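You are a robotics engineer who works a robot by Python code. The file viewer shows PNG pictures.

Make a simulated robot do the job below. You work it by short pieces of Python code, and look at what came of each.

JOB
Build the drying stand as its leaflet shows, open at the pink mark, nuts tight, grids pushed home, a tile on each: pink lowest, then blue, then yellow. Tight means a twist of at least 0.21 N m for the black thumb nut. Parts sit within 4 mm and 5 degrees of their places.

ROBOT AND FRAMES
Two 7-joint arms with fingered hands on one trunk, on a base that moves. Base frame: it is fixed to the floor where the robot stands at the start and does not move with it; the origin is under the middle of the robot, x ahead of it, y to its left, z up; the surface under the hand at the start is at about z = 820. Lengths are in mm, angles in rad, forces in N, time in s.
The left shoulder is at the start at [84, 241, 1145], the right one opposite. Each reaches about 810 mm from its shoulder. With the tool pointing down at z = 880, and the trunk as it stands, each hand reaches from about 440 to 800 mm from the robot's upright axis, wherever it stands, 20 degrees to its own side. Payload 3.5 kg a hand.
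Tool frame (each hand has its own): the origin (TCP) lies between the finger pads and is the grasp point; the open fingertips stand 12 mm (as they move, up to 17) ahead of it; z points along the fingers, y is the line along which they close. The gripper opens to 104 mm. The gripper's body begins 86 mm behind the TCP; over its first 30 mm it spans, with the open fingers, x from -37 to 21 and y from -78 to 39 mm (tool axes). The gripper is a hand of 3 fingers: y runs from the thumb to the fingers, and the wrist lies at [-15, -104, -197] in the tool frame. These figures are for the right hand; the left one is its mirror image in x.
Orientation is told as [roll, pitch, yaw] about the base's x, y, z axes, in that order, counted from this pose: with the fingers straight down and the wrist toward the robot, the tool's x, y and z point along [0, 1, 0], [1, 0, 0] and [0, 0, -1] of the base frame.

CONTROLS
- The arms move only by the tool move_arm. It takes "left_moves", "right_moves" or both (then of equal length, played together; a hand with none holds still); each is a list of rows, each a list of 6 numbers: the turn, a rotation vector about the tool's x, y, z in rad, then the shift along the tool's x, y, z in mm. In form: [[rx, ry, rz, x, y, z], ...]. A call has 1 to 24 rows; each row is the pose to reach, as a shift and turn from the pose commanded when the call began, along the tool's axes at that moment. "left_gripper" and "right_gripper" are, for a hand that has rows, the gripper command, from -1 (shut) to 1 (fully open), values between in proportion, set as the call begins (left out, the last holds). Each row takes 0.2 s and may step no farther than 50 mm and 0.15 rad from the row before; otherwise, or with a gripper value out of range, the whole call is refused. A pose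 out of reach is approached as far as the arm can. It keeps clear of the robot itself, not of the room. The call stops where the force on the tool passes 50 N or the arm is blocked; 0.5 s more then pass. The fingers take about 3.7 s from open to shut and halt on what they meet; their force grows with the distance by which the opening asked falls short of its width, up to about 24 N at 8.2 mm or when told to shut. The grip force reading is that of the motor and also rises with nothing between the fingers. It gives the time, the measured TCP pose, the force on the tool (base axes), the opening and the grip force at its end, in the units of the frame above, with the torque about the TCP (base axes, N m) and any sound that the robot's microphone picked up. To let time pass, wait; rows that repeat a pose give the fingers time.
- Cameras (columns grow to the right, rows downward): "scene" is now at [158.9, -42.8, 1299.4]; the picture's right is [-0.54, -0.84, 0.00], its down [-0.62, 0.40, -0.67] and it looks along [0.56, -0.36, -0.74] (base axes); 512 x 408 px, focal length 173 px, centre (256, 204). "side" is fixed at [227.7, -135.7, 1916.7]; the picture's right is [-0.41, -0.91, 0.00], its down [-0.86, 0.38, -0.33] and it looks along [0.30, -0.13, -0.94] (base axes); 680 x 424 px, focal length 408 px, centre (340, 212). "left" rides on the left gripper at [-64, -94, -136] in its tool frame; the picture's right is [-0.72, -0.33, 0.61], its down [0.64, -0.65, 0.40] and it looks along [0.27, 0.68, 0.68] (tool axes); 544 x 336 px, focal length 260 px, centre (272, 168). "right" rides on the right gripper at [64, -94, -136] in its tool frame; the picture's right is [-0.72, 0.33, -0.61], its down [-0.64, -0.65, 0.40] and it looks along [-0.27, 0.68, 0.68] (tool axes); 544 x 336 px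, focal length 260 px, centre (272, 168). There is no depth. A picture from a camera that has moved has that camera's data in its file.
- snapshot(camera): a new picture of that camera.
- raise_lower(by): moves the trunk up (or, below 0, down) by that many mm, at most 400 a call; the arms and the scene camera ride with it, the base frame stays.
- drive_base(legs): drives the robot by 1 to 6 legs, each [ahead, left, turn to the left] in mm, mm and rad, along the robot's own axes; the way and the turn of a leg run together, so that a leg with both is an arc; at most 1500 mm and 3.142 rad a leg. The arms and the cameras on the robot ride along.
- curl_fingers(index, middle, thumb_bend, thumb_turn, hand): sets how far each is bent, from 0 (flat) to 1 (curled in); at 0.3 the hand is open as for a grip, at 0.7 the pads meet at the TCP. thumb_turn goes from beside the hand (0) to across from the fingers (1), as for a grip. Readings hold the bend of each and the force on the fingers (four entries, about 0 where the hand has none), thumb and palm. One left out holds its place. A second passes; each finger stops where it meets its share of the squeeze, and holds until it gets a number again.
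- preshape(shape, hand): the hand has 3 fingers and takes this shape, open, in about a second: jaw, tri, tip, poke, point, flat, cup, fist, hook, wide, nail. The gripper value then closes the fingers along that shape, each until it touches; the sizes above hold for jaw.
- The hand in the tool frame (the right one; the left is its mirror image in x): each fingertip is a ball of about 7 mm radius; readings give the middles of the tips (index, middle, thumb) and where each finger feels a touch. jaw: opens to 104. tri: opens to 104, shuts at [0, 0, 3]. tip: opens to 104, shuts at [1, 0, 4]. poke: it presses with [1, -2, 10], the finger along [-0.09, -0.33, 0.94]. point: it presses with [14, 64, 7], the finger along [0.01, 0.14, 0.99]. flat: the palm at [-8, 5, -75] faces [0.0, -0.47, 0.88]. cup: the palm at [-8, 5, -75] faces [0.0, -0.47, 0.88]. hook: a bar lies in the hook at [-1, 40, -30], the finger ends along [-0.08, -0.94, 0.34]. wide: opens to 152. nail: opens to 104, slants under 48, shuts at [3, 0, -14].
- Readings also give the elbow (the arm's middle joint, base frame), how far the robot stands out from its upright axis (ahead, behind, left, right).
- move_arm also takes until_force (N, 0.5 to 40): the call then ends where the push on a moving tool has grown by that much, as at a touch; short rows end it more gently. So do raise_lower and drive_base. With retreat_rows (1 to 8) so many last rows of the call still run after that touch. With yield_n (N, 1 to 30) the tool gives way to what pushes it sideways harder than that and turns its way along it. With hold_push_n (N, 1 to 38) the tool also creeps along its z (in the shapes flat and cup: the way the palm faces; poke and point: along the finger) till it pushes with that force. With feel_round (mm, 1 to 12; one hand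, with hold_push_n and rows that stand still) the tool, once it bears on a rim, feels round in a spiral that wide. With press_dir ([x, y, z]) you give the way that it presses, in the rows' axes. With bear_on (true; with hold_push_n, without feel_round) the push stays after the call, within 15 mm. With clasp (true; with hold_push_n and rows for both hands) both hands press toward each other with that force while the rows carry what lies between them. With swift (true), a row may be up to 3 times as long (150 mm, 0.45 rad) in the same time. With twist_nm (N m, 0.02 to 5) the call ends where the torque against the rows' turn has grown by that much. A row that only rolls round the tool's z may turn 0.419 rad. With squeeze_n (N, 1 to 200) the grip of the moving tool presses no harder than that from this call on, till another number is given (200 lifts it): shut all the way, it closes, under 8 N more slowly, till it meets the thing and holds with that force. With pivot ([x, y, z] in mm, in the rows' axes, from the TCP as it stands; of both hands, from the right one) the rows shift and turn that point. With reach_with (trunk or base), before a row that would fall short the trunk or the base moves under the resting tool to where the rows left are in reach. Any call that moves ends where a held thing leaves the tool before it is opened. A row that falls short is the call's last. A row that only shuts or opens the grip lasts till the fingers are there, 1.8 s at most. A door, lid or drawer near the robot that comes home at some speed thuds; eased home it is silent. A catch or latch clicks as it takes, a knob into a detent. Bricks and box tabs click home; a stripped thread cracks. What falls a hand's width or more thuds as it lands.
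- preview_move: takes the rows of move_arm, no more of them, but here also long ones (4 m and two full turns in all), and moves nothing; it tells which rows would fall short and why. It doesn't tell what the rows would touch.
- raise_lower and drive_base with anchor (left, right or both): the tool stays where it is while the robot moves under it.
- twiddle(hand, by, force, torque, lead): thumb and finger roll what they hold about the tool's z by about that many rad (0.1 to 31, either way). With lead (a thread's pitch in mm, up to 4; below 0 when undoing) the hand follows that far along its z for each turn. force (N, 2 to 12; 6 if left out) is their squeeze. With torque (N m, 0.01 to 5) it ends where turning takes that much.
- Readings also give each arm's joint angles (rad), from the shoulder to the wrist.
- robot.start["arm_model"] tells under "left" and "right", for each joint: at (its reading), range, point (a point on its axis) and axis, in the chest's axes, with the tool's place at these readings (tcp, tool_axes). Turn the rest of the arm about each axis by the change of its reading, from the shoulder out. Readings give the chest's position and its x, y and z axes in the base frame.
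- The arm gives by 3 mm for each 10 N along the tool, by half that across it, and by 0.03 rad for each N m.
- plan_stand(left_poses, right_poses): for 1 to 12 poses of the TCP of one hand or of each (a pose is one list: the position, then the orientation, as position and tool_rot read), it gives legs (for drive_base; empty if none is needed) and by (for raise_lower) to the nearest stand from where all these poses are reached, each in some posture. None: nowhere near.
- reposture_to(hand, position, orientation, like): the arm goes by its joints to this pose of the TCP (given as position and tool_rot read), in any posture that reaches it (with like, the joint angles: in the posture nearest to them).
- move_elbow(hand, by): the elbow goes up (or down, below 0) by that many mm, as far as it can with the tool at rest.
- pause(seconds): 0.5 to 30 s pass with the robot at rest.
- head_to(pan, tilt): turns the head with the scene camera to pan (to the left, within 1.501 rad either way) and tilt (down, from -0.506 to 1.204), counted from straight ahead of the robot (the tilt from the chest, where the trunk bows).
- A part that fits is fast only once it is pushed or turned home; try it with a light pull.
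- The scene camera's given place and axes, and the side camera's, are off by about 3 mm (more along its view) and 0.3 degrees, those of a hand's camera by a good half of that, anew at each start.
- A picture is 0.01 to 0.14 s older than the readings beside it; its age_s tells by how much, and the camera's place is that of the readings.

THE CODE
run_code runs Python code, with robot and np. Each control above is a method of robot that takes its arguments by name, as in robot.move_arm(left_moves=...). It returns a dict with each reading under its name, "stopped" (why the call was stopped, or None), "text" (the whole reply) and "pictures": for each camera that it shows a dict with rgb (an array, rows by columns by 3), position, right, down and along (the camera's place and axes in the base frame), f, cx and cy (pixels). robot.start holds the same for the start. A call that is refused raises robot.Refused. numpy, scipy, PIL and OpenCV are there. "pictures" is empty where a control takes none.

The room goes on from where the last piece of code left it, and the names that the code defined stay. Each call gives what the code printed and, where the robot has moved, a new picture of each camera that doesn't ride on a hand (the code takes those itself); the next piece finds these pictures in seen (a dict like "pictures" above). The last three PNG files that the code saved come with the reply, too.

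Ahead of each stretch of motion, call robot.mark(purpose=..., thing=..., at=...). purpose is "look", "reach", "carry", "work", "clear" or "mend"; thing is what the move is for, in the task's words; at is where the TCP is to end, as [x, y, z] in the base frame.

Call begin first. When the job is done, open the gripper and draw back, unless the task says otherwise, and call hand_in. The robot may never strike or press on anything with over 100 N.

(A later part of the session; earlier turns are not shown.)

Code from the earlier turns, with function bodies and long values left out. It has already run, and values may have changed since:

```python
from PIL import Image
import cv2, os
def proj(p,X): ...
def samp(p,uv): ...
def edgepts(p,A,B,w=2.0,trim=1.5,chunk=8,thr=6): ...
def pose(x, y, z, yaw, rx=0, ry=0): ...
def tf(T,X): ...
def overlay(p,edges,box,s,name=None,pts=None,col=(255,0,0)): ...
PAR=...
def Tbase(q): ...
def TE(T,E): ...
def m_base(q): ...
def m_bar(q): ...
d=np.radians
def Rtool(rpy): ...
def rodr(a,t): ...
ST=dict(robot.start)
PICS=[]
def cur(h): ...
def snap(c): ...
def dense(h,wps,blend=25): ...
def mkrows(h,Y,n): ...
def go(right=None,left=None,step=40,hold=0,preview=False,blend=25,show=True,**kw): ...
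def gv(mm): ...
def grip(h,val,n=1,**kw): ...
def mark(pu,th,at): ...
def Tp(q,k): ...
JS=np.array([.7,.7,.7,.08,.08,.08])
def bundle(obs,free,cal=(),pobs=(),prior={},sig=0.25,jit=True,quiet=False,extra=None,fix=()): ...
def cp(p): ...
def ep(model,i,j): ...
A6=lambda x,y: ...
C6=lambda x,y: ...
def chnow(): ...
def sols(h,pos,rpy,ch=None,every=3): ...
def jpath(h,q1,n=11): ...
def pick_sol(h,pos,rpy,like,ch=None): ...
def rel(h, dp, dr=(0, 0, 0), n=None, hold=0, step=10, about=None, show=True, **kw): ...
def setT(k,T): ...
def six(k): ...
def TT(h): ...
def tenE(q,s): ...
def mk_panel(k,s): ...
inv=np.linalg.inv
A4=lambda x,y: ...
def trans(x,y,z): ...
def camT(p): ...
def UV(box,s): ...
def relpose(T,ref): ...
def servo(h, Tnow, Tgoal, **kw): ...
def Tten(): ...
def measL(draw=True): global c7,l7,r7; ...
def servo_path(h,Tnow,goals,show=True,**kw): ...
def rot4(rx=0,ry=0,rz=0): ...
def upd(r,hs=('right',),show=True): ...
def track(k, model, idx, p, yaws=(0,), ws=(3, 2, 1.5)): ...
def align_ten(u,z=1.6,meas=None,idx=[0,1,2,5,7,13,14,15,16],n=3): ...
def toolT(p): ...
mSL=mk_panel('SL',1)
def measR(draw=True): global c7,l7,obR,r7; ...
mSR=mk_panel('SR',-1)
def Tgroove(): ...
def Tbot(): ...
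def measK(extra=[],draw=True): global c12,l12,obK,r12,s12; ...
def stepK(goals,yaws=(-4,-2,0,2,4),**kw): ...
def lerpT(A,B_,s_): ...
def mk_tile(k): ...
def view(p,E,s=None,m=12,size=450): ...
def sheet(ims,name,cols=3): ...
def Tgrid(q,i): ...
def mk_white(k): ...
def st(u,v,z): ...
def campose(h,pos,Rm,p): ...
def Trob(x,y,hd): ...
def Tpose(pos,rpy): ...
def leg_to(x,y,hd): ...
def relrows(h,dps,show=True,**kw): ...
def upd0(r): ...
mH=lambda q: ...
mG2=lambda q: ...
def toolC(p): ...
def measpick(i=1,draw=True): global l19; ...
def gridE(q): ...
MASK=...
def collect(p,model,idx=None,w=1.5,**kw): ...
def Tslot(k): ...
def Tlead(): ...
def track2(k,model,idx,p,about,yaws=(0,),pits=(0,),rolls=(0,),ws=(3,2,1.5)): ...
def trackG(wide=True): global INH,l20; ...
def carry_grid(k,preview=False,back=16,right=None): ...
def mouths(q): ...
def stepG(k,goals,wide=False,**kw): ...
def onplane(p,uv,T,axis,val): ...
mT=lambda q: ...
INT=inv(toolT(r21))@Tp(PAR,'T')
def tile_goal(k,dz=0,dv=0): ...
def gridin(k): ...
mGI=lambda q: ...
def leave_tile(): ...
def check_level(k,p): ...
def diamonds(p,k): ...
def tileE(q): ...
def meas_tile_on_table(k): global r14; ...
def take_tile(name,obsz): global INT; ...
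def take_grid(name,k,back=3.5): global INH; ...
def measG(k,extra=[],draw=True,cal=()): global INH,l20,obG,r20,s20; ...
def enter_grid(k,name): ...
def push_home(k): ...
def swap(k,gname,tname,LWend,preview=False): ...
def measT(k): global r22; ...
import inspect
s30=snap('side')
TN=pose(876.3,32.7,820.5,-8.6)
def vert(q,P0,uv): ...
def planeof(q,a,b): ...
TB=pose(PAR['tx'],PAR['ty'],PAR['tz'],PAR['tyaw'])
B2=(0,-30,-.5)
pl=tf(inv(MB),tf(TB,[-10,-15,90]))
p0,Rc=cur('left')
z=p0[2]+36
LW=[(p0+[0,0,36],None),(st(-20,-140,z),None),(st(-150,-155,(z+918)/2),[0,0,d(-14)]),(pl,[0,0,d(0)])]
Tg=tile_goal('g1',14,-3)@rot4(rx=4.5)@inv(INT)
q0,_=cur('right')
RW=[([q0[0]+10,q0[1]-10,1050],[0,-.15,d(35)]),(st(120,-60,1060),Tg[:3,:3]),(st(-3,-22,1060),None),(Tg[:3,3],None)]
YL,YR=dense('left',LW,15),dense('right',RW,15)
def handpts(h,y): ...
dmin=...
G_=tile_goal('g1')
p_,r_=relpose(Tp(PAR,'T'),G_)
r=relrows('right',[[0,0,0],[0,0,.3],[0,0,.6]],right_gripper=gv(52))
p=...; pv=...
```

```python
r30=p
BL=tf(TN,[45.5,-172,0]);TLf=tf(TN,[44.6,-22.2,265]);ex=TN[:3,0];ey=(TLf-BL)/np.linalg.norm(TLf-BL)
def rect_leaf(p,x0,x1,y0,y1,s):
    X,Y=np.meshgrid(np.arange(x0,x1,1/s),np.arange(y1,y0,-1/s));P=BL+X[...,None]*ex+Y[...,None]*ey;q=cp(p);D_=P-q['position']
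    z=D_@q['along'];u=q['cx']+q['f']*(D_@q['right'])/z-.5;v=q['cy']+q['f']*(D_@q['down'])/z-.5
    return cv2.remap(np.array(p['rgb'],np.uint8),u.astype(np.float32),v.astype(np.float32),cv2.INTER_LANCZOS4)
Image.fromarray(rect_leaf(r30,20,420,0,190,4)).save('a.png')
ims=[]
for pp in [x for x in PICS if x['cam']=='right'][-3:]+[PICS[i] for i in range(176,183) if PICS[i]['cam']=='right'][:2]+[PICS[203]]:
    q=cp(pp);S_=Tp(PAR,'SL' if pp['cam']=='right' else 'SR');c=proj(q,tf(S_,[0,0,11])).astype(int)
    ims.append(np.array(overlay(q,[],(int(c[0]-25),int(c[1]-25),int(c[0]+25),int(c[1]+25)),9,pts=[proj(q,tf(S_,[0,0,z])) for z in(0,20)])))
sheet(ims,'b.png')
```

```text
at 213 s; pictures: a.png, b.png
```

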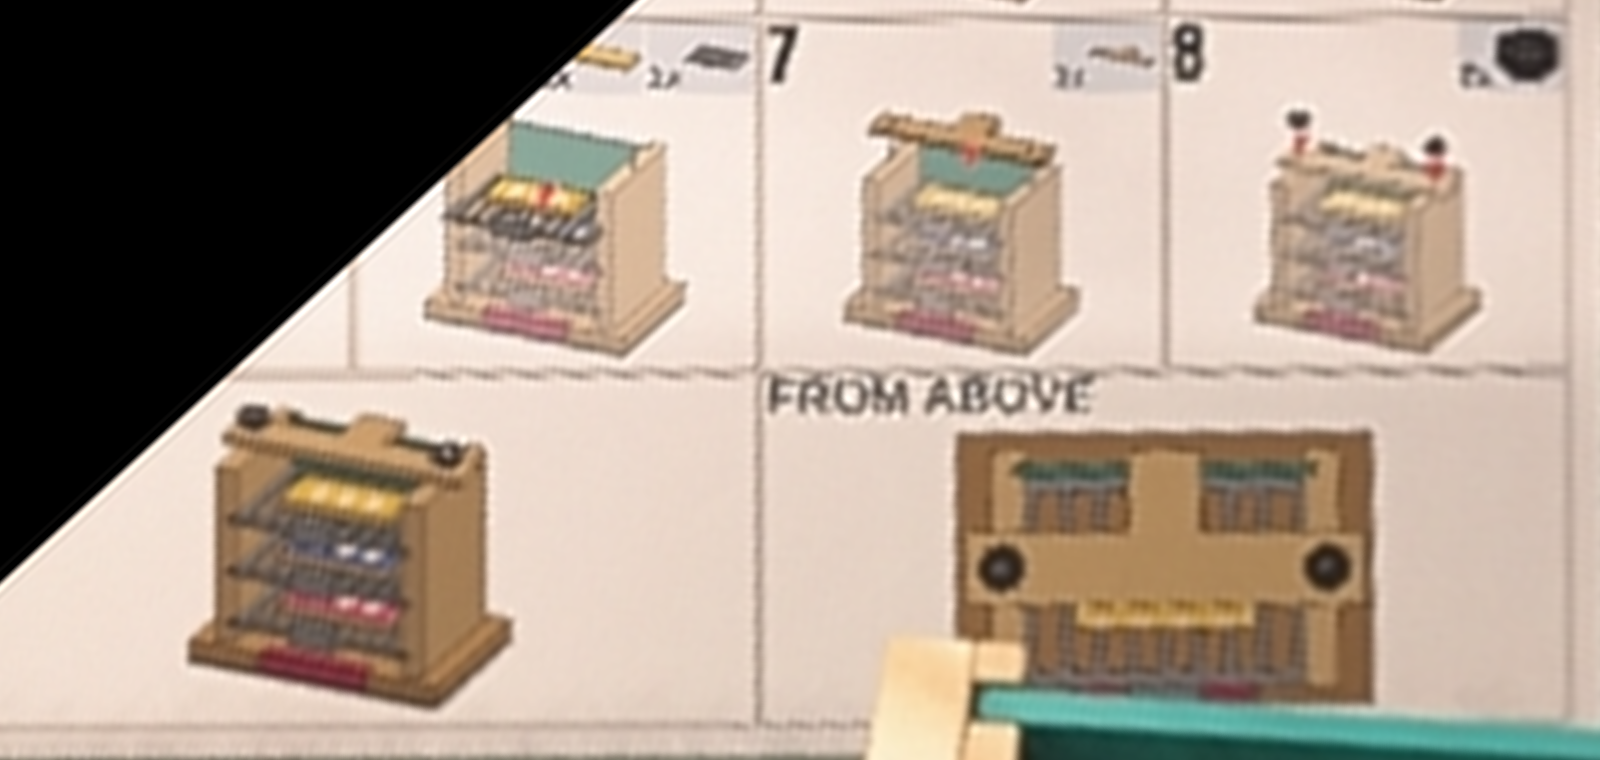

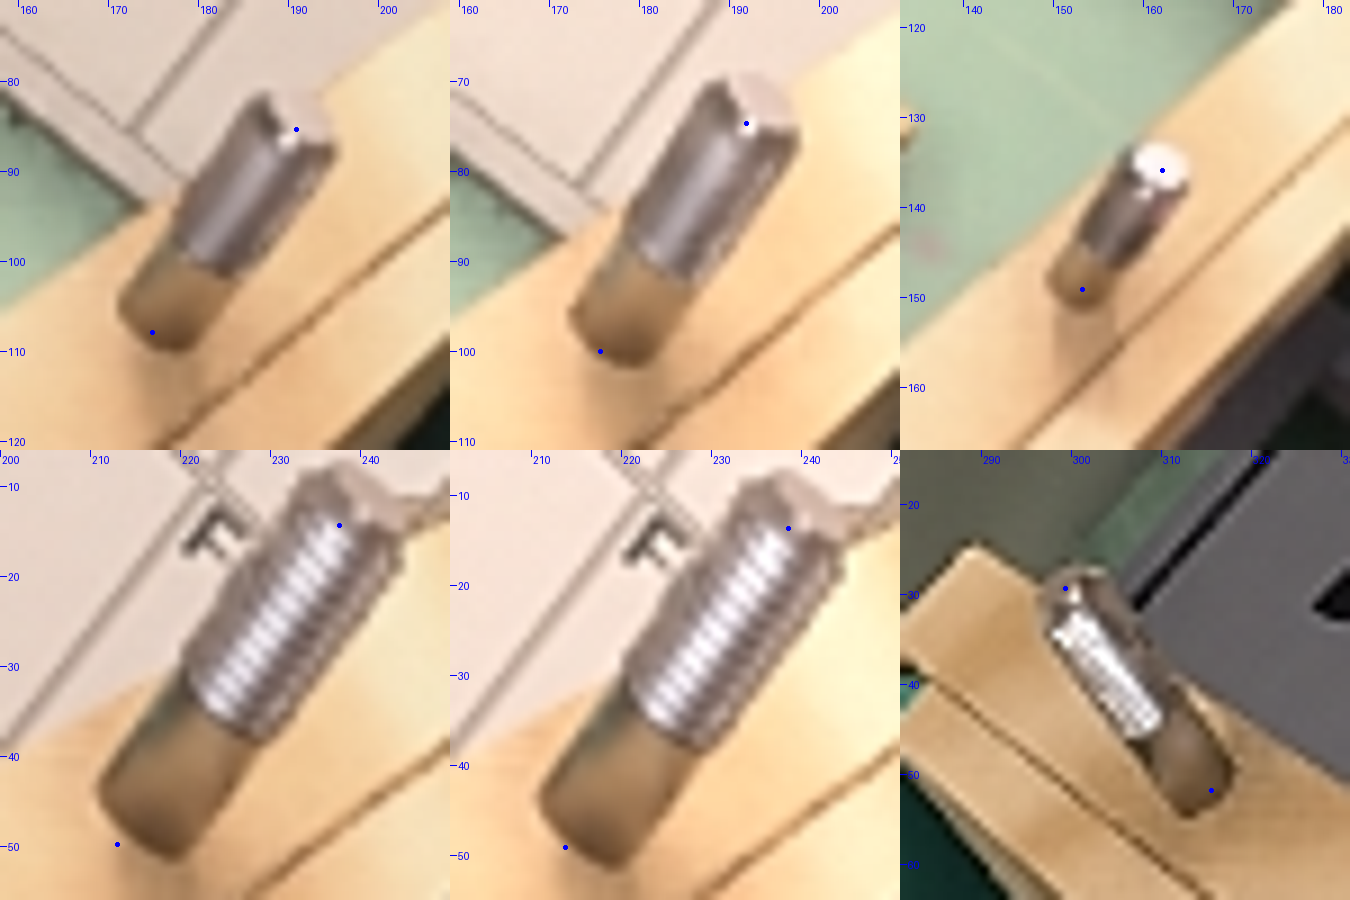

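```python
mark('reach','top bar',tf(TB,[0,22.5,4]))
r=upd(robot.drive_base(legs=[leg_to(*B2)]),('left','right'))
print(ST['robot x, y, heading'],ST['chest position'])
mark('look','top bar',ST['left_position'])
r=upd(robot.head_to(pan=0.3,tilt=0.55),())
l31=snap('left');r31=snap('right');s31=snap('side');c31=snap('scene')
overlay(cp(l31),m_bar(PAR),(0,0,544,336),2.2,'a.png');overlay(cp(r31),[],(0,0,544,336),2.2,'b.png')
```

```text
t 214.5 stopped: None {}
left [582.8, -51.9, 920.6] [  0.23   0.4  -22.75] F [0.4, 0.3, 0.5] T [0.02, 0.0, 0.01] gap 21.0 grip 0.0 ff [0.1, 0.0, 0.0, 0.1, 0.1, 0.0] q [ 1.72  1.08 -1.65  2.11  0.9  -1.26  1.26]
right [458.0, -370.4, 1050.5] [  0.29  -3.21 -36.55] F [0.5, 0.4, 0.8] T [0.0, 0.01, -0.03] gap 52.9 grip 0.0 ff [0.0, 0.0, 0.0, 0.0, 0.0, 0.0] q [ 1.72  0.39 -1.23  1.78  0.89 -1.79  1.33]
[-0.7, -35.1, -0.495] [54.9, -64.1, 1151.0]
t 216.0 stopped: None {}
at 216 s; pictures: scene, side, a.png, b.png
```

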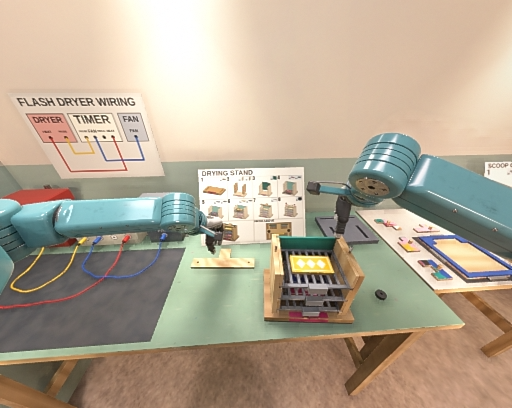

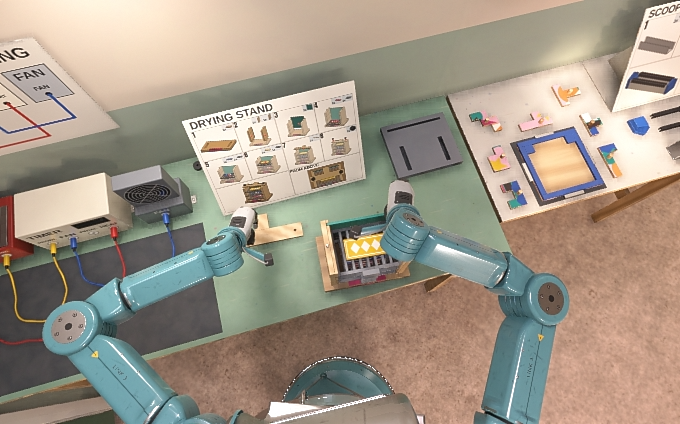

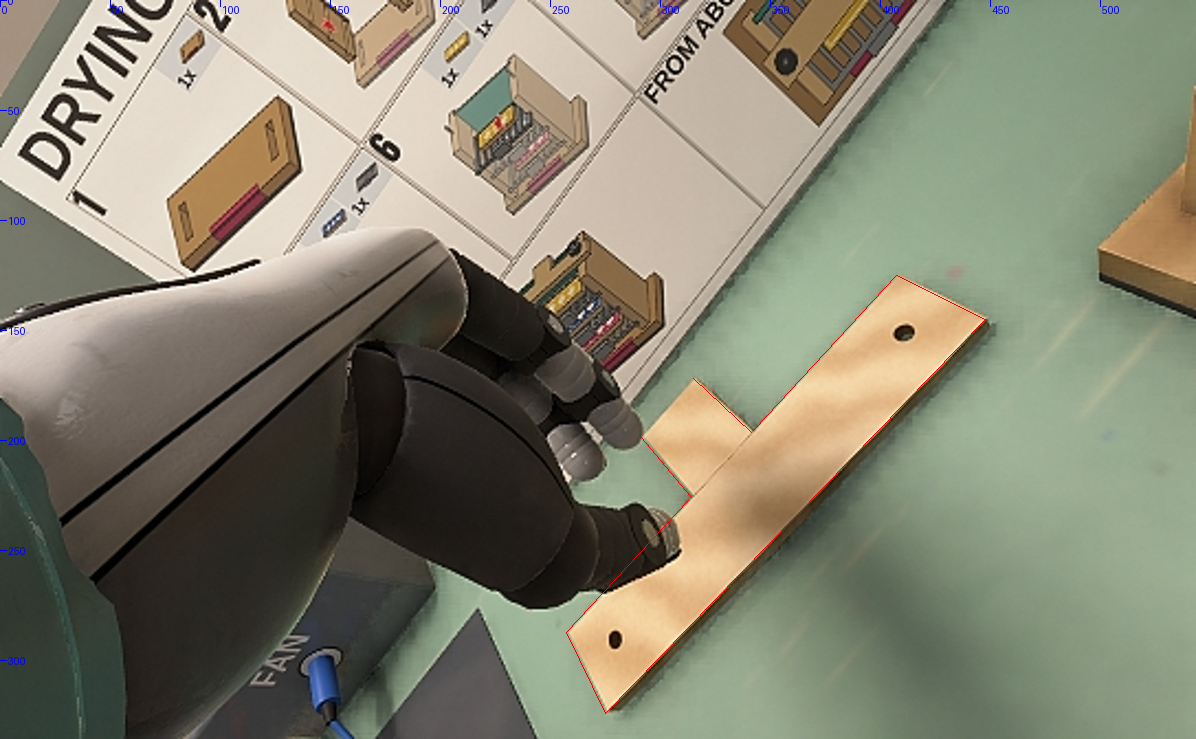

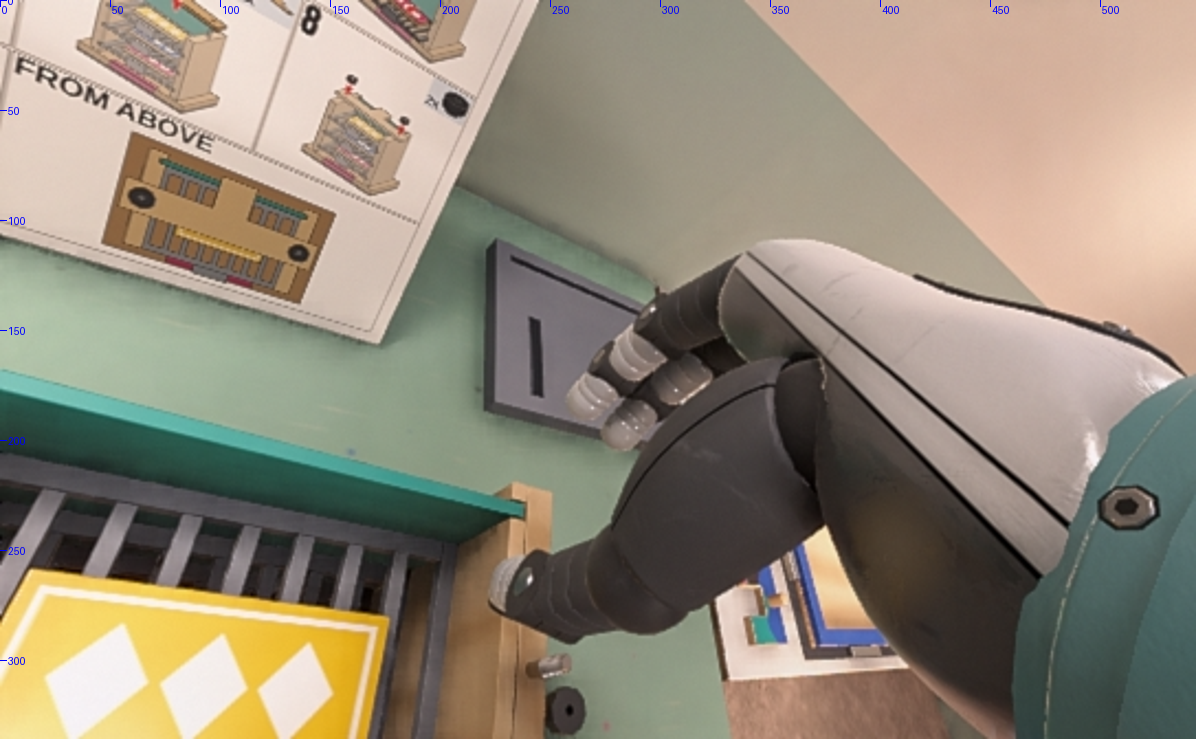

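```python
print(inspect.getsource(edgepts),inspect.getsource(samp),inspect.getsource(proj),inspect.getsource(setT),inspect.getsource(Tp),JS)
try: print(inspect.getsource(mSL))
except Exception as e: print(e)
print([ (i,tf(inv(Tp(PAR,'SL')),a).round(),tf(inv(Tp(PAR,'SL')),b).round()) for i,(a,b) in enumerate(mSL(PAR))])
print([ (i,tf(inv(Tp(PAR,'SR')),a).round(),tf(inv(Tp(PAR,'SR')),b).round()) for i,(a,b) in enumerate(mSR(PAR))][:14])
ims=[]
for u in(-90,90):
    c=proj(cp(l31),tf(TB,[u,0,0])).astype(int);ims.append(np.array(overlay(cp(l31),[],(int(c[0]-40),int(c[1]-40),int(c[0]+40),int(c[1]+40)),6)))
NR=np.array([376.8,-513.7,827])
for i in (117,183,203,r31['id']):
    q=cp(PICS[i]);c=proj(q,NR).astype(int);ims.append(np.array(overlay(q,[],(int(c[0]-24),int(c[1]-24),int(c[0]+24),int(c[1]+24)),10)))
sheet(ims,'a.png')
```

```text
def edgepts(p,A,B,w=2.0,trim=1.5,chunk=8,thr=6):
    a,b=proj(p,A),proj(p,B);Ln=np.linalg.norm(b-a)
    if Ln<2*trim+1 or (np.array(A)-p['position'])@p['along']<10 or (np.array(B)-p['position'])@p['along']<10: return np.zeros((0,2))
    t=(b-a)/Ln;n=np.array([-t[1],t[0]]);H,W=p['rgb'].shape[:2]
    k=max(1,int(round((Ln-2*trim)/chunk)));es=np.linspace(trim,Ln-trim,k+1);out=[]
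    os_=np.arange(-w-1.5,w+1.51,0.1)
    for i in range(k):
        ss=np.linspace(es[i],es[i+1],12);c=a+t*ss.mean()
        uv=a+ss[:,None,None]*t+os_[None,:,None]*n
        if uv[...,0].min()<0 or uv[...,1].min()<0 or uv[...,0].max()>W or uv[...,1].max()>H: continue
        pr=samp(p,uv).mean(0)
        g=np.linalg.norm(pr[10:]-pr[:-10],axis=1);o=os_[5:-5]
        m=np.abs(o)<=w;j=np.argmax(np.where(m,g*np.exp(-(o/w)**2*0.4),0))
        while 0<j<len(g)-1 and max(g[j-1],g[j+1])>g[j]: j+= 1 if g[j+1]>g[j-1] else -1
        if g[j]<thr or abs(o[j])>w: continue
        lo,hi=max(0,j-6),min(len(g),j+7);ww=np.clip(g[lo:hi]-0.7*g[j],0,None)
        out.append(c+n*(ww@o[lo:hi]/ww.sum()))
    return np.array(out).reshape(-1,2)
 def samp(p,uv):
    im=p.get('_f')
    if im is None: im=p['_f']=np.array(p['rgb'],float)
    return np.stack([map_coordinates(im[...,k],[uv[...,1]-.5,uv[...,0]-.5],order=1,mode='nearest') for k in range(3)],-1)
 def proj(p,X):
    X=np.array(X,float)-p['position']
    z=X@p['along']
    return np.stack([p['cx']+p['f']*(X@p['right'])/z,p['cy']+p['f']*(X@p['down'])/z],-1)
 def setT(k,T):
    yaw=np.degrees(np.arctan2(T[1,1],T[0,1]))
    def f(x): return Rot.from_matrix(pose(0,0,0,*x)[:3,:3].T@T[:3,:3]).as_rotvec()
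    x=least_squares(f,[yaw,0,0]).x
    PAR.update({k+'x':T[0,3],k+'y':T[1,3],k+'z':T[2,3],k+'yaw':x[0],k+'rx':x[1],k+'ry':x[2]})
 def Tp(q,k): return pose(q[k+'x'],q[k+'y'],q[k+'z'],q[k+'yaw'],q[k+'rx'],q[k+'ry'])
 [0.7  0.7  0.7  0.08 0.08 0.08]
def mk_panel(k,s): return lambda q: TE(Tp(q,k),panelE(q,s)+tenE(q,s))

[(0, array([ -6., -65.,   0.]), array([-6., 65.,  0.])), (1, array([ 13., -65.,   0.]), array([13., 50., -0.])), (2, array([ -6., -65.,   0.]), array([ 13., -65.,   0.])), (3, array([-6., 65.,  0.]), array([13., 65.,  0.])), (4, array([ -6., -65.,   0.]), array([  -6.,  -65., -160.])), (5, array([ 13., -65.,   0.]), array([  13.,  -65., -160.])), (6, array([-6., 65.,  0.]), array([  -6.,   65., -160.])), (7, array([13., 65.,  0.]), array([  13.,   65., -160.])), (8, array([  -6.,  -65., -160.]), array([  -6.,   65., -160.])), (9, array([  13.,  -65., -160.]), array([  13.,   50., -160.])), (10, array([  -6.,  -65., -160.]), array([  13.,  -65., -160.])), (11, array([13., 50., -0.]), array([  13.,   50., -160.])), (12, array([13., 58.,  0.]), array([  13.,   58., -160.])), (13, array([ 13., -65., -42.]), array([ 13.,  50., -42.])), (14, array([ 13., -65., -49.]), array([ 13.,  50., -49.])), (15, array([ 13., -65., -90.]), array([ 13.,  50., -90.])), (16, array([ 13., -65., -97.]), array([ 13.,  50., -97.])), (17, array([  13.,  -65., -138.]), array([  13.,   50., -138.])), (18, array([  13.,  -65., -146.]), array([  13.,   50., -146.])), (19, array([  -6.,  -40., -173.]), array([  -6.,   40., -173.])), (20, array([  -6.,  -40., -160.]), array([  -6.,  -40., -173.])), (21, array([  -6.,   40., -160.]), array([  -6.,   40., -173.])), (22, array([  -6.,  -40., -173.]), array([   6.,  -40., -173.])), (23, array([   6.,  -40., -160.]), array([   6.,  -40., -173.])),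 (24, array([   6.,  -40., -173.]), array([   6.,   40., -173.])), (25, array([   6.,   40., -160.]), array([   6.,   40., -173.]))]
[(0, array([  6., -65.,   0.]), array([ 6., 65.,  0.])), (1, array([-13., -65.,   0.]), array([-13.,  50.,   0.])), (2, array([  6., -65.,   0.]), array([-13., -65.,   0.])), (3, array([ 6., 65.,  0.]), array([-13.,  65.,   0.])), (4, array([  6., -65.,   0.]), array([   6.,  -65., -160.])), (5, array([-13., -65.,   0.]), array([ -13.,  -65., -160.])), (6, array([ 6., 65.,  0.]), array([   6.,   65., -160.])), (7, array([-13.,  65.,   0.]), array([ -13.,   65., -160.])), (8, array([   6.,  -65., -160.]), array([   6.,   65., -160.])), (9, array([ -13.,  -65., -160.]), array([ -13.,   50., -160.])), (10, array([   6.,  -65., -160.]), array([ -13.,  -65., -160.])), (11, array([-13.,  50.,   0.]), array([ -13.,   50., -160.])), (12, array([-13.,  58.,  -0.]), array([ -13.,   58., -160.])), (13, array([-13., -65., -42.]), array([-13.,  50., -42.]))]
at 216 s; pictures: a.png
```

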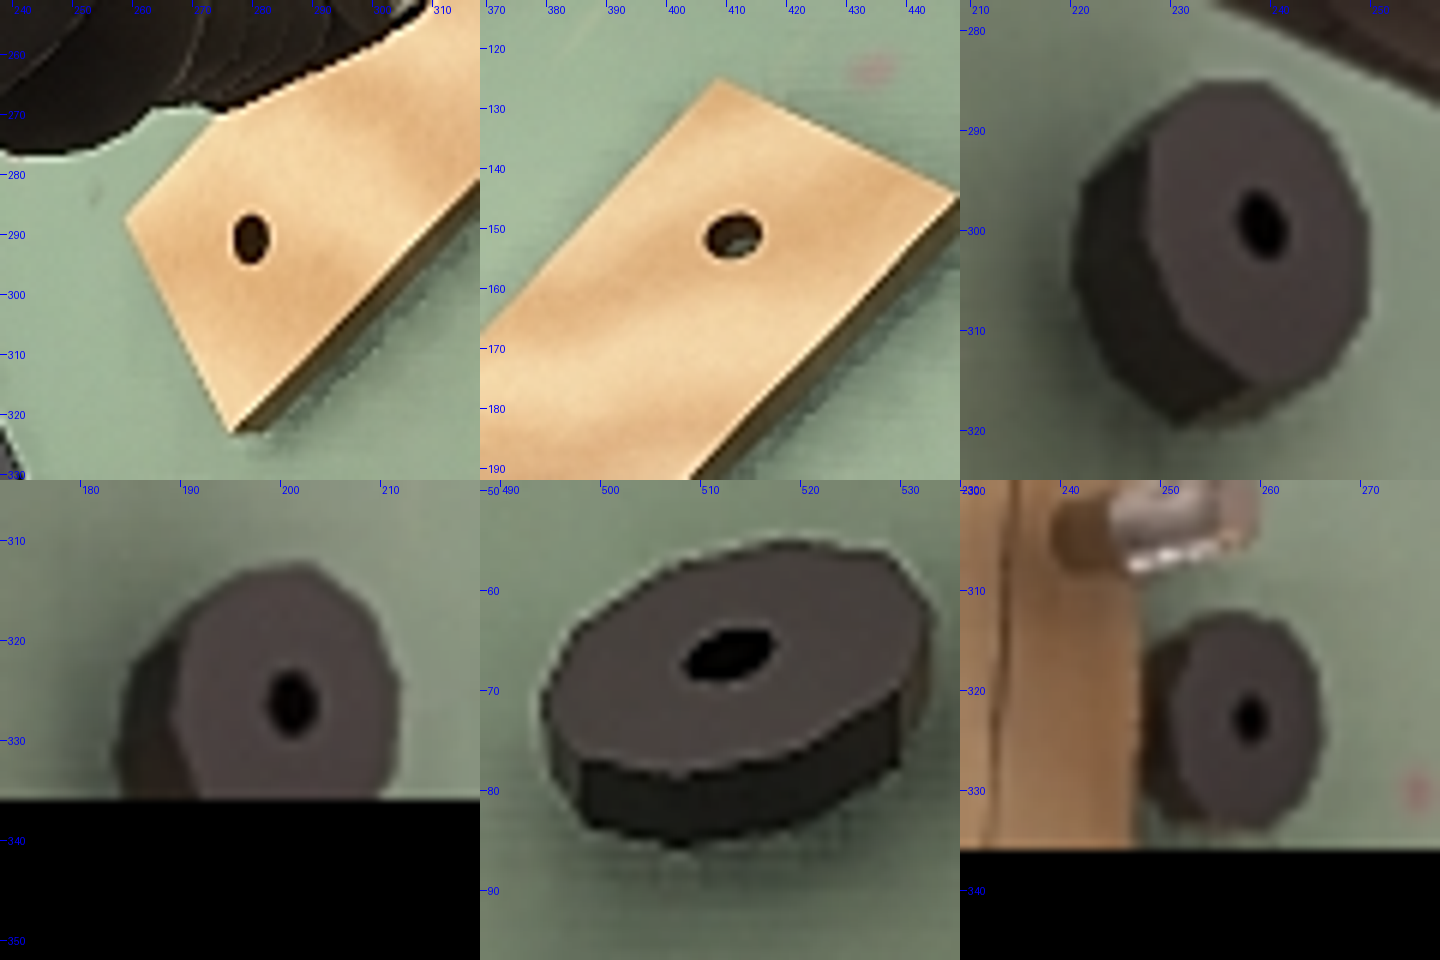

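```python
def circE(cx,cy,z,r,n=12,a0=0,ins=True):
    R_=r/np.cos(np.pi/n)**.67 if ins else r
    P=[(cx+R_*np.cos(a0+2*np.pi*i/n),cy+R_*np.sin(a0+2*np.pi*i/n),z) for i in range(n+1)];return list(zip(P[:-1],P[1:]))
PAR.update(bt=8,hr=3.5,hx=90,tg=65,nR=14,nh=12,nr=3,sr=3,sh=20.5)
def barE(q):
    l,w,t,g=q['tl']/2,q['tw']/2,q['bt'],q['tg']
    return [((-l,-w,0),(l,-w,0)),((l,-w,0),(l,w,0)),((l,w,0),(22,w,0)),((-22,w,0),(-l,w,0)),((-l,w,0),(-l,-w,0)),((20,w,0),(20,g,0)),((-20,w,0),(-20,g,0)),((-20,g,0),(20,g,0)),((-l,-w,-t),(l,-w,-t)),((l,-w,-t),(l,w,-t))]+circE(-q['hx'],0,0,q['hr'])+circE(q['hx'],0,0,q['hr'])
mB=lambda q: TE(Tp(q,'B'),barE(q))
setT('B',TB);HL=list(range(10,22));HR=list(range(22,34))
def nutE(q): return circE(0,0,0,q['nR'],10,ins=False)+circE(0,0,-q['nh'],q['nR'],10,ins=False)+circE(0,0,0,q['nr'])
mN=lambda q: TE(Tp(q,'N'),nutE(q))
def nutvis(p):
    c=tf(inv(Tp(PAR,'N')),cp(p)['position']);E=nutE(PAR);out=[]
    for i in range(10):
        m=(np.array(E[i][0])+E[i][1])/2
        if (c-m)[:2]@m[:2]/np.linalg.norm(m[:2])/np.linalg.norm(c-m)>0.15: out.append(10+i)
    return out
rp=[x for x in PICS if x['cam']=='right']
for w in(2.5,1.5,1.2):
    ob=[collect(l31,mB,[0,1,2,4,5,6,7,8],w=w),collect(l31,mB,HL+HR,w=w,trim=0),collect(s30,mB,[0,1,2,3,4,5,6,7],w=1.5),collect(l31,m_base,[2,3],w=w)]
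    for pp in rp[-4:-1]: ob+=[collect(pp,mB,[0,1,2,5,6,7,8,9],w=w),collect(pp,mB,HR,w=w,trim=0),collect(pp,m_base,[0,3],w=w)]
    bundle(ob,['Bx','By','Bz','Byaw','bt','hr','hx','tg','tl','tw'],quiet=w>1.3)
print(l31['J'])
best=None
for a in range(0,36,9):
    setT('N',pose(376.8,-513.7,833,a));PAR.update(nR=14,nh=12,nr=3)
    for w in(2.5,1.5,1.2):
        ob=[]
        for pp in (PICS[117],PICS[156],PICS[203],s31): ob+=[collect(pp,mN,list(range(10))+nutvis(pp),w=w,trim=.5,chunk=4),collect(pp,mN,range(20,32),w=w,trim=0)]
        s_=bundle(ob,['Nx','Ny','Nz','Nyaw','nR','nh','nr'],quiet=True,jit=False)
    print(a,s_.cost,[round(PAR[k],2) for k in['Nx','Ny','Nz','Nyaw','nR','nh','nr']])
    if best is None or s_.cost<best[0]: best=(s_.cost,dict(PAR))
PAR.update(best[1])
ims=[]
for pp in (PICS[117],PICS[203],r31):
    q=cp(pp);c=proj(q,NR).astype(int);ims.append(np.array(overlay(q,mN(PAR),(int(c[0]-24),int(c[1]-24),int(c[0]+24),int(c[1]+24)),10)))
sheet(ims,'a.png')
```

```text
Bx=593.86±0.20  By=-66.52±0.15  Bz=828.63±0.28  Byaw=-12.35±0.06  bt=8.06±0.20  hr=3.60±0.04  hx=90.09±0.12  tg=65.18±0.16  tl=219.78±0.29  tw=40.08±0.14 | med 0.2 max 2.7
[-0.82  0.2  -0.09 -0.03 -0.06  0.  ]
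0 78.68667128086408 [377.22, -514.77, 835.12, 1.77, 14.16, 10.87, 3.01]
9 80.78006243185291 [377.16, -514.7, 835.12, 12.72, 14.13, 10.94, 3.01]
18 77.53962225073757 [377.16, -514.71, 835.11, 12.67, 14.13, 10.94, 3.01]
27 73.99115253748472 [377.22, -514.77, 835.06, 14.07, 14.09, 10.93, 3.0]
at 216 s; pictures: a.png
```

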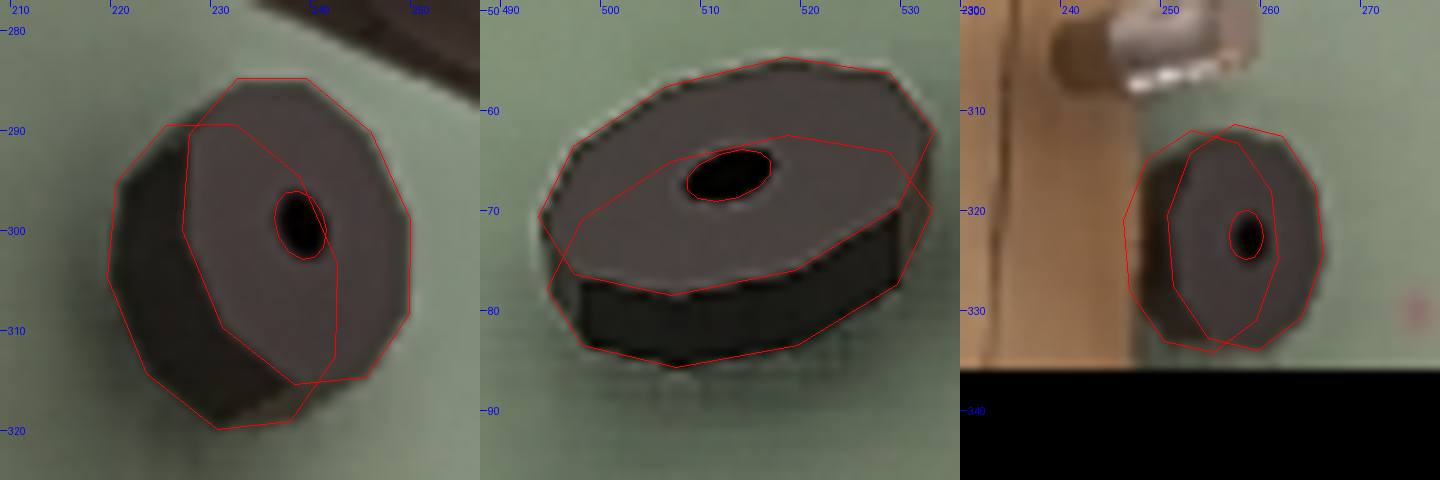

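```python
NS=12
def nutE(q): return circE(0,0,0,q['nR'],NS,ins=False)+circE(0,0,-q['nh'],q['nR'],NS,ins=False)+circE(0,0,q['nz'],q['nr'])
def nutvis(p):
    c=tf(inv(Tp(PAR,'N')),cp(p)['position']);E=nutE(PAR);out=[]
    for i in range(NS):
        m=(np.array(E[i][0])+E[i][1])/2
        if (c-m)[:2]@m[:2]/np.linalg.norm(m[:2])/np.linalg.norm(c-m)>0.15: out.append(NS+i)
    return out
PAR['nz']=0;BEST={}
for NS in(10,11,12,14):
  best=None
  for a in np.arange(3)*360/NS/3:
    setT('N',pose(377.2,-514.7,835,a));PAR.update(nR=14,nh=11,nr=3,nz=0)
    for w in(2,1.2):
        ob=[]
        for pp in (PICS[117],PICS[156],PICS[203],s31): ob+=[collect(pp,mN,list(range(NS))+nutvis(pp),w=w,trim=.5,chunk=3),collect(pp,mN,range(2*NS,2*NS+12),w=w,trim=0)]
        s_=bundle(ob,['Nx','Ny','Nz','Nyaw','nR','nh','nr','nz'],quiet=True,jit=False)
    c_=s_.cost/len(s_.fun)
    if best is None or c_<best[0]: best=(c_,dict(PAR))
  BEST[NS]=best;print(NS,best[0],[round(best[1][k],2) for k in['Nx','Ny','Nz','Nyaw','nR','nh','nr','nz']])
NS=min(BEST,key=lambda k:BEST[k][0]);PAR.update(BEST[NS][1])
ims=[]
for pp in (PICS[117],PICS[203],r31):
    q=cp(pp);c=proj(q,NR).astype(int);ims.append(np.array(overlay(q,mN(PAR),(int(c[0]-24),int(c[1]-24),int(c[0]+24),int(c[1]+24)),10)))
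L_=[]
for pp in PICS:
    q=cp(pp);v=NR-q['position']
    if v@q['along']>0 and pp['cam'] in('left','right'):
        uv=proj(q,NR)
        if 10<uv[0]<534 and 10<uv[1]<326 and cv2.pointPolygonTest(MASK[pp['cam']],(float(uv[0]),float(uv[1])),False)<0: L_.append((round(float(np.degrees(np.arcsin(-v[2]/np.linalg.norm(v))))),int(np.linalg.norm(v)),pp['id']))
L_.sort();print(L_[:12])
for _,_,i in L_[:3]:
    q=cp(PICS[i]);c=proj(q,NR).astype(int);ims.append(np.array(overlay(q,[],(int(c[0]-24),int(c[1]-24),int(c[0]+24),int(c[1]+24)),10)))
sheet(ims,'a.png')
Image.fromarray(rect_leaf(r31,305,420,95,190,9)).save('b.png')
```

```text
10 0.6013814529160385 [377.24, -514.75, 835.04, 9.21, 14.12, 10.87, 3.0, 0.15]
11 0.7301577790339154 [377.24, -514.8, 835.04, 1.88, 14.06, 10.81, 3.01, 0.13]
12 0.7131220658063936 [377.14, -514.73, 835.09, 9.27, 13.98, 10.85, 3.02, 0.14]
14 0.6646320740551721 [377.21, -514.76, 835.07, 4.69, 13.87, 10.89, 3.02, 0.11]
[(13, 637, 185), (15, 593, 158), (15, 594, 159), (15, 643, 184), (15, 644, 181), (16, 582, 126), (16, 582, 127), (16, 586, 128), (16, 590, 123), (16, 598, 121), (16, 619, 157), (17, 579, 122)]
at 216 s; pictures: a.png, b.png
```

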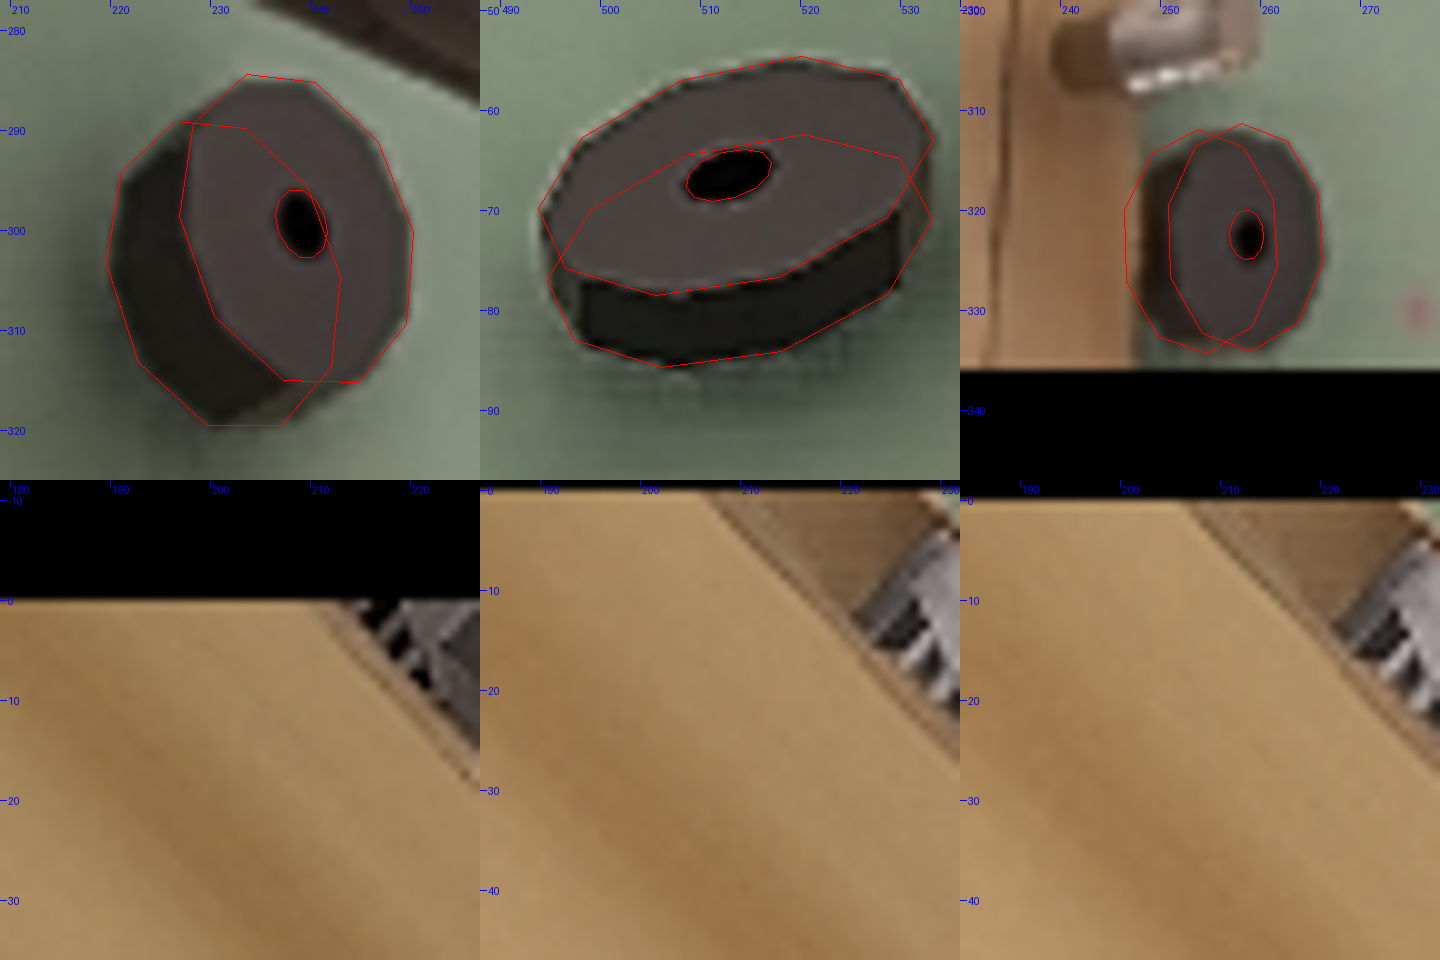

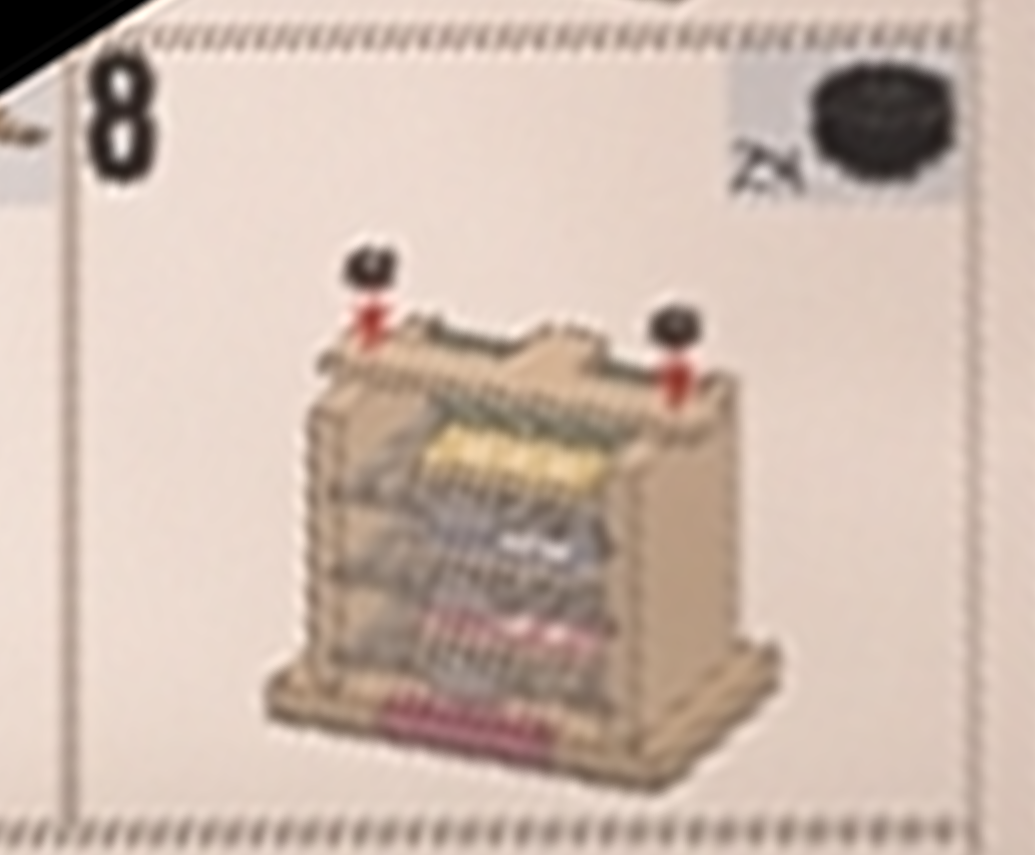

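```python
NS=14;PAR.update(BEST[14][1]);PAR['nz']=0
def cylE(T,r,z0,z1,cam,off=(0,0)):
    c=tf(inv(T),cam)[:2]-off;D_=np.linalg.norm(c);a=np.arctan2(c[1],c[0]);b=np.arccos(min(1,r/D_))
    return TE(T,[((off[0]+r*np.cos(a+s*b),off[1]+r*np.sin(a+s*b),z0),(off[0]+r*np.cos(a+s*b),off[1]+r*np.sin(a+s*b),z1)) for s in(-1,1)])
PAR.update(su=0,sv=0)
def mStud(p,k,z0=1,z1=19):
    cam=cp(p)['position'];sg=1 if k=='SL' else -1
    return lambda q: cylE(Tp(q,k),q['sr'],z0,z1,cam,(sg*q['su'],q['sv']))+TE(Tp(q,k),circE(sg*q['su'],q['sv'],q['sh'],q['sr']-.4,8))
P0_=dict(PAR)
pics=rp[-4:-1]
for w in(2.5,1.5,1.2):
    ob=[]
    for pp in pics: ob+=[collect(pp,mSL,[0,1,2,3,4,5],w=w),collect(pp,mStud(pp,'SL'),[0,1],w=w,chunk=5),collect(pp,m_base,[0,3],w=w),collect(pp,mB,[0,1,2,5,6,7],w=w),collect(pp,mSR,[0,1],w=w+1)]
    ob+=[collect(pics[-1],mStud(pics[-1],'SL'),range(2,10),w=w,trim=0)]
    pp=PICS[203];ob+=[collect(pp,mSR,[0,1,2,3,4,5],w=w),collect(pp,mStud(pp,'SR'),[0,1],w=w,chunk=5),collect(pp,m_base,[0,1],w=w),collect(pp,mSL,[0,2,4,5],w=w)]
    pp=r31;ob+=[collect(pp,mSR,[0,1,3],w=w+.5),collect(pp,mStud(pp,'SR'),[0,1],w=w,chunk=5)]
    ob+=[collect(s31,mSL,[0,1,2,3],w=1.5),collect(s30,mSR,[0,2,3],w=1.5)]
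    fr=six('SL')+six('SR')
    bundle(ob,fr+['su','sv','sh','sr','ps','pd'],prior={k:(P0_[k],1 if k[-1] in'xyz' and k[-2]!='r' else .3) for k in fr},quiet=w>1.3)
print([o[0]['J'] for o in ob[::5]])
for k in('SL','SR'): print(relpose(Tp(PAR,k),Tbase(PAR)))
ims=[]
for pp,k in [(x,'SL') for x in pics]+[(PICS[203],'SR'),(r31,'SR'),(pics[0],'SR')]:
    q=cp(pp);S_=Tp(PAR,k);c=proj(q,tf(S_,[0,0,11])).astype(int)
    ims.append(np.array(overlay(q,mStud(pp,k)(PAR)+mSL(PAR)[:4]+mSR(PAR)[:4],(int(c[0]-25),int(c[1]-25),int(c[0]+25),int(c[1]+25)),9)))
sheet(ims,'a.png')
```

```text
SLx=450.72±0.23  SLy=-204.94±0.11  SLz=1001.58±0.28  SLyaw=-13.60±0.06  SLrx=0.13±0.09  SLry=0.14±0.06  SRx=408.56±0.24  SRy=-379.26±0.22  SRz=1001.61±0.27  SRyaw=-13.98±0.09  SRrx=0.03±0.12  SRry=-0.11±0.09  su=-0.17±0.09  sv=-0.10±0.34  sh=20.60±0.51  sr=2.75±0.03  ps=6.51±0.05  pd=129.54±0.28 | med 0.22 max 2.5
[array([-0.24, -0.29, -1.3 , -0.03, -0.08, -0.01]), array([-1.31, -0.02, -0.6 , -0.08,  0.04,  0.06]), array([ 0.17,  0.31, -0.67,  0.  ,  0.03,  0.02]), array([ 0.17,  0.31, -0.67,  0.  ,  0.03,  0.02]), array([-0.68, -0.15, -0.13,  0.01, -0.03,  0.03])]
(array([-89.35,   0.34, 160.29]), array([0.13, 0.14, 0.01]))
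(array([ 90.  ,   0.38, 160.33]), array([ 0.03, -0.11, -0.37]))
at 216 s; pictures: a.png
```

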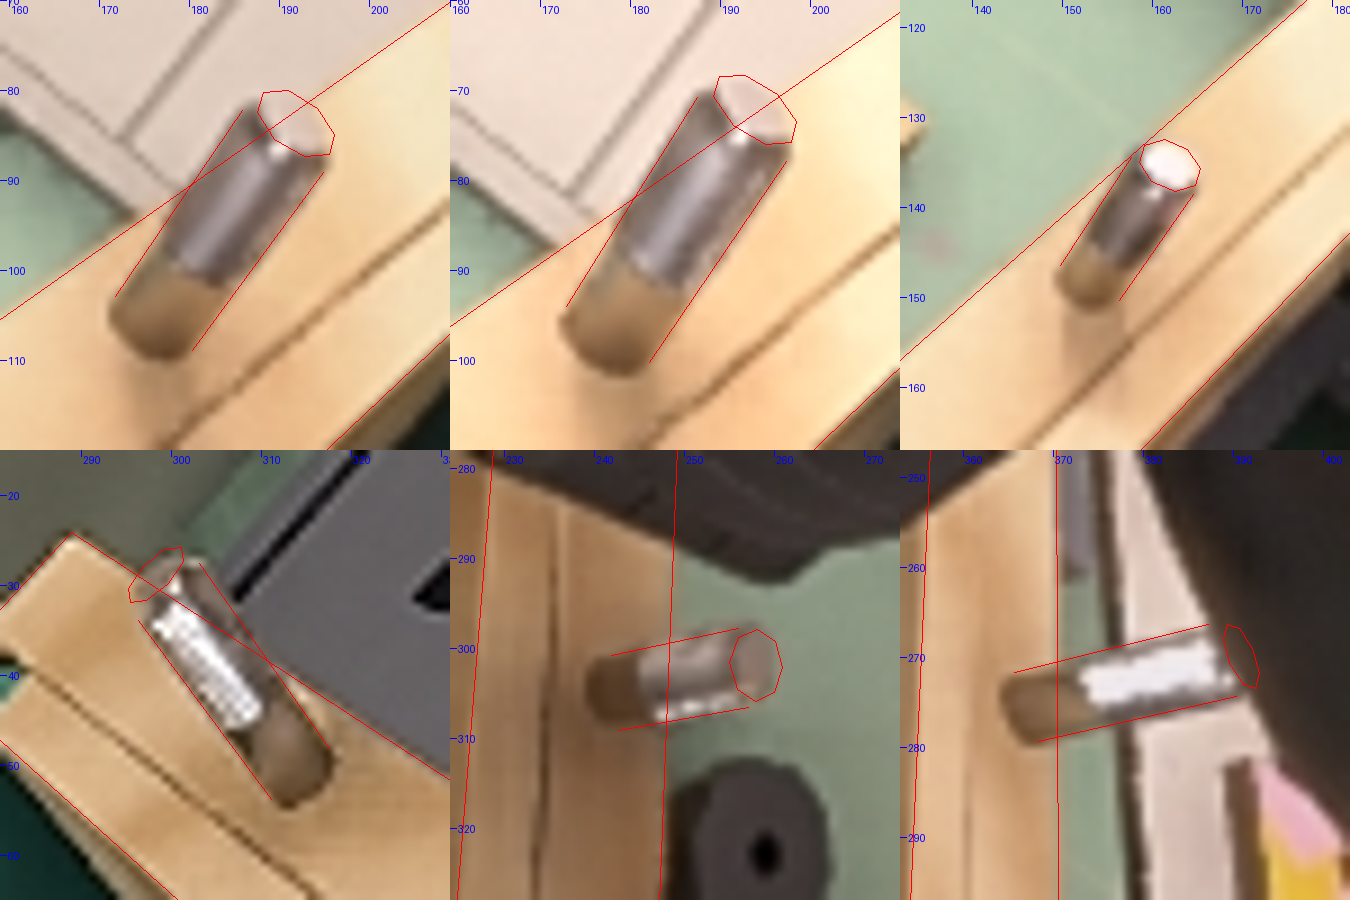

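```python
PAR.update(sh=20,su=0,sv=0,sr=2.8,hx=90,tg=65,tl=220,tw=40,bt=8)
TB=Tp(PAR,'B');NRp=np.array([PAR['Nx'],PAR['Ny'],835.3])
GB=tf(TB,[1.5,22.5,3]);RB=Rtool([0,0,d(PAR['Byaw'])])@rodr([1,0,0],d(-.9))@rodr([0,1,0],d(0.8))
print('tips z',[(RB@np.array(t))[2].round(2) for t in([-6,49,3.6],[11,49,4.1],[0,-50,2.5])])
RN=Rtool([0,0,0])
LW=[(GB+[-3,1,50],RB),(GB+[0,0,22],RB)]
RW=[(st(185,15,1040),[0,0,d(-22)]),(NRp+[0,0,90],RN),(NRp+[0,0,24],RN)]
go(left=LW,right=RW,preview=True)
Y=dense('right',RW);print(np.array([tf(inv(Tbase(PAR)),handpts('right',y)[1]) for y in Y[::40]]).round())
```

```text
tips z [np.float64(-2.91), np.float64(-3.18), np.float64(-3.28)]
10 every row is in reach
left fingertips at the last pose, as now bent (base frame): [[631.0, -82.0, 849.0], [635.0, -65.0, 850.0], [596.0, -68.0, 850.0]]
right fingertips at the last pose, as now bent (base frame): [[410.0, -509.0, 855.0], [410.0, -526.0, 855.0], [342.0, -515.0, 856.0]]
[[ -28.  -23.  340.]
 [  17.  -39.  338.]
 [  63.  -54.  336.]
 [ 105.  -69.  329.]
 [ 133.  -82.  297.]
 [ 159.  -93.  261.]
 [ 183. -102.  224.]
 [ 189. -105.  185.]]
at 216 s; pictures: scene, side
```

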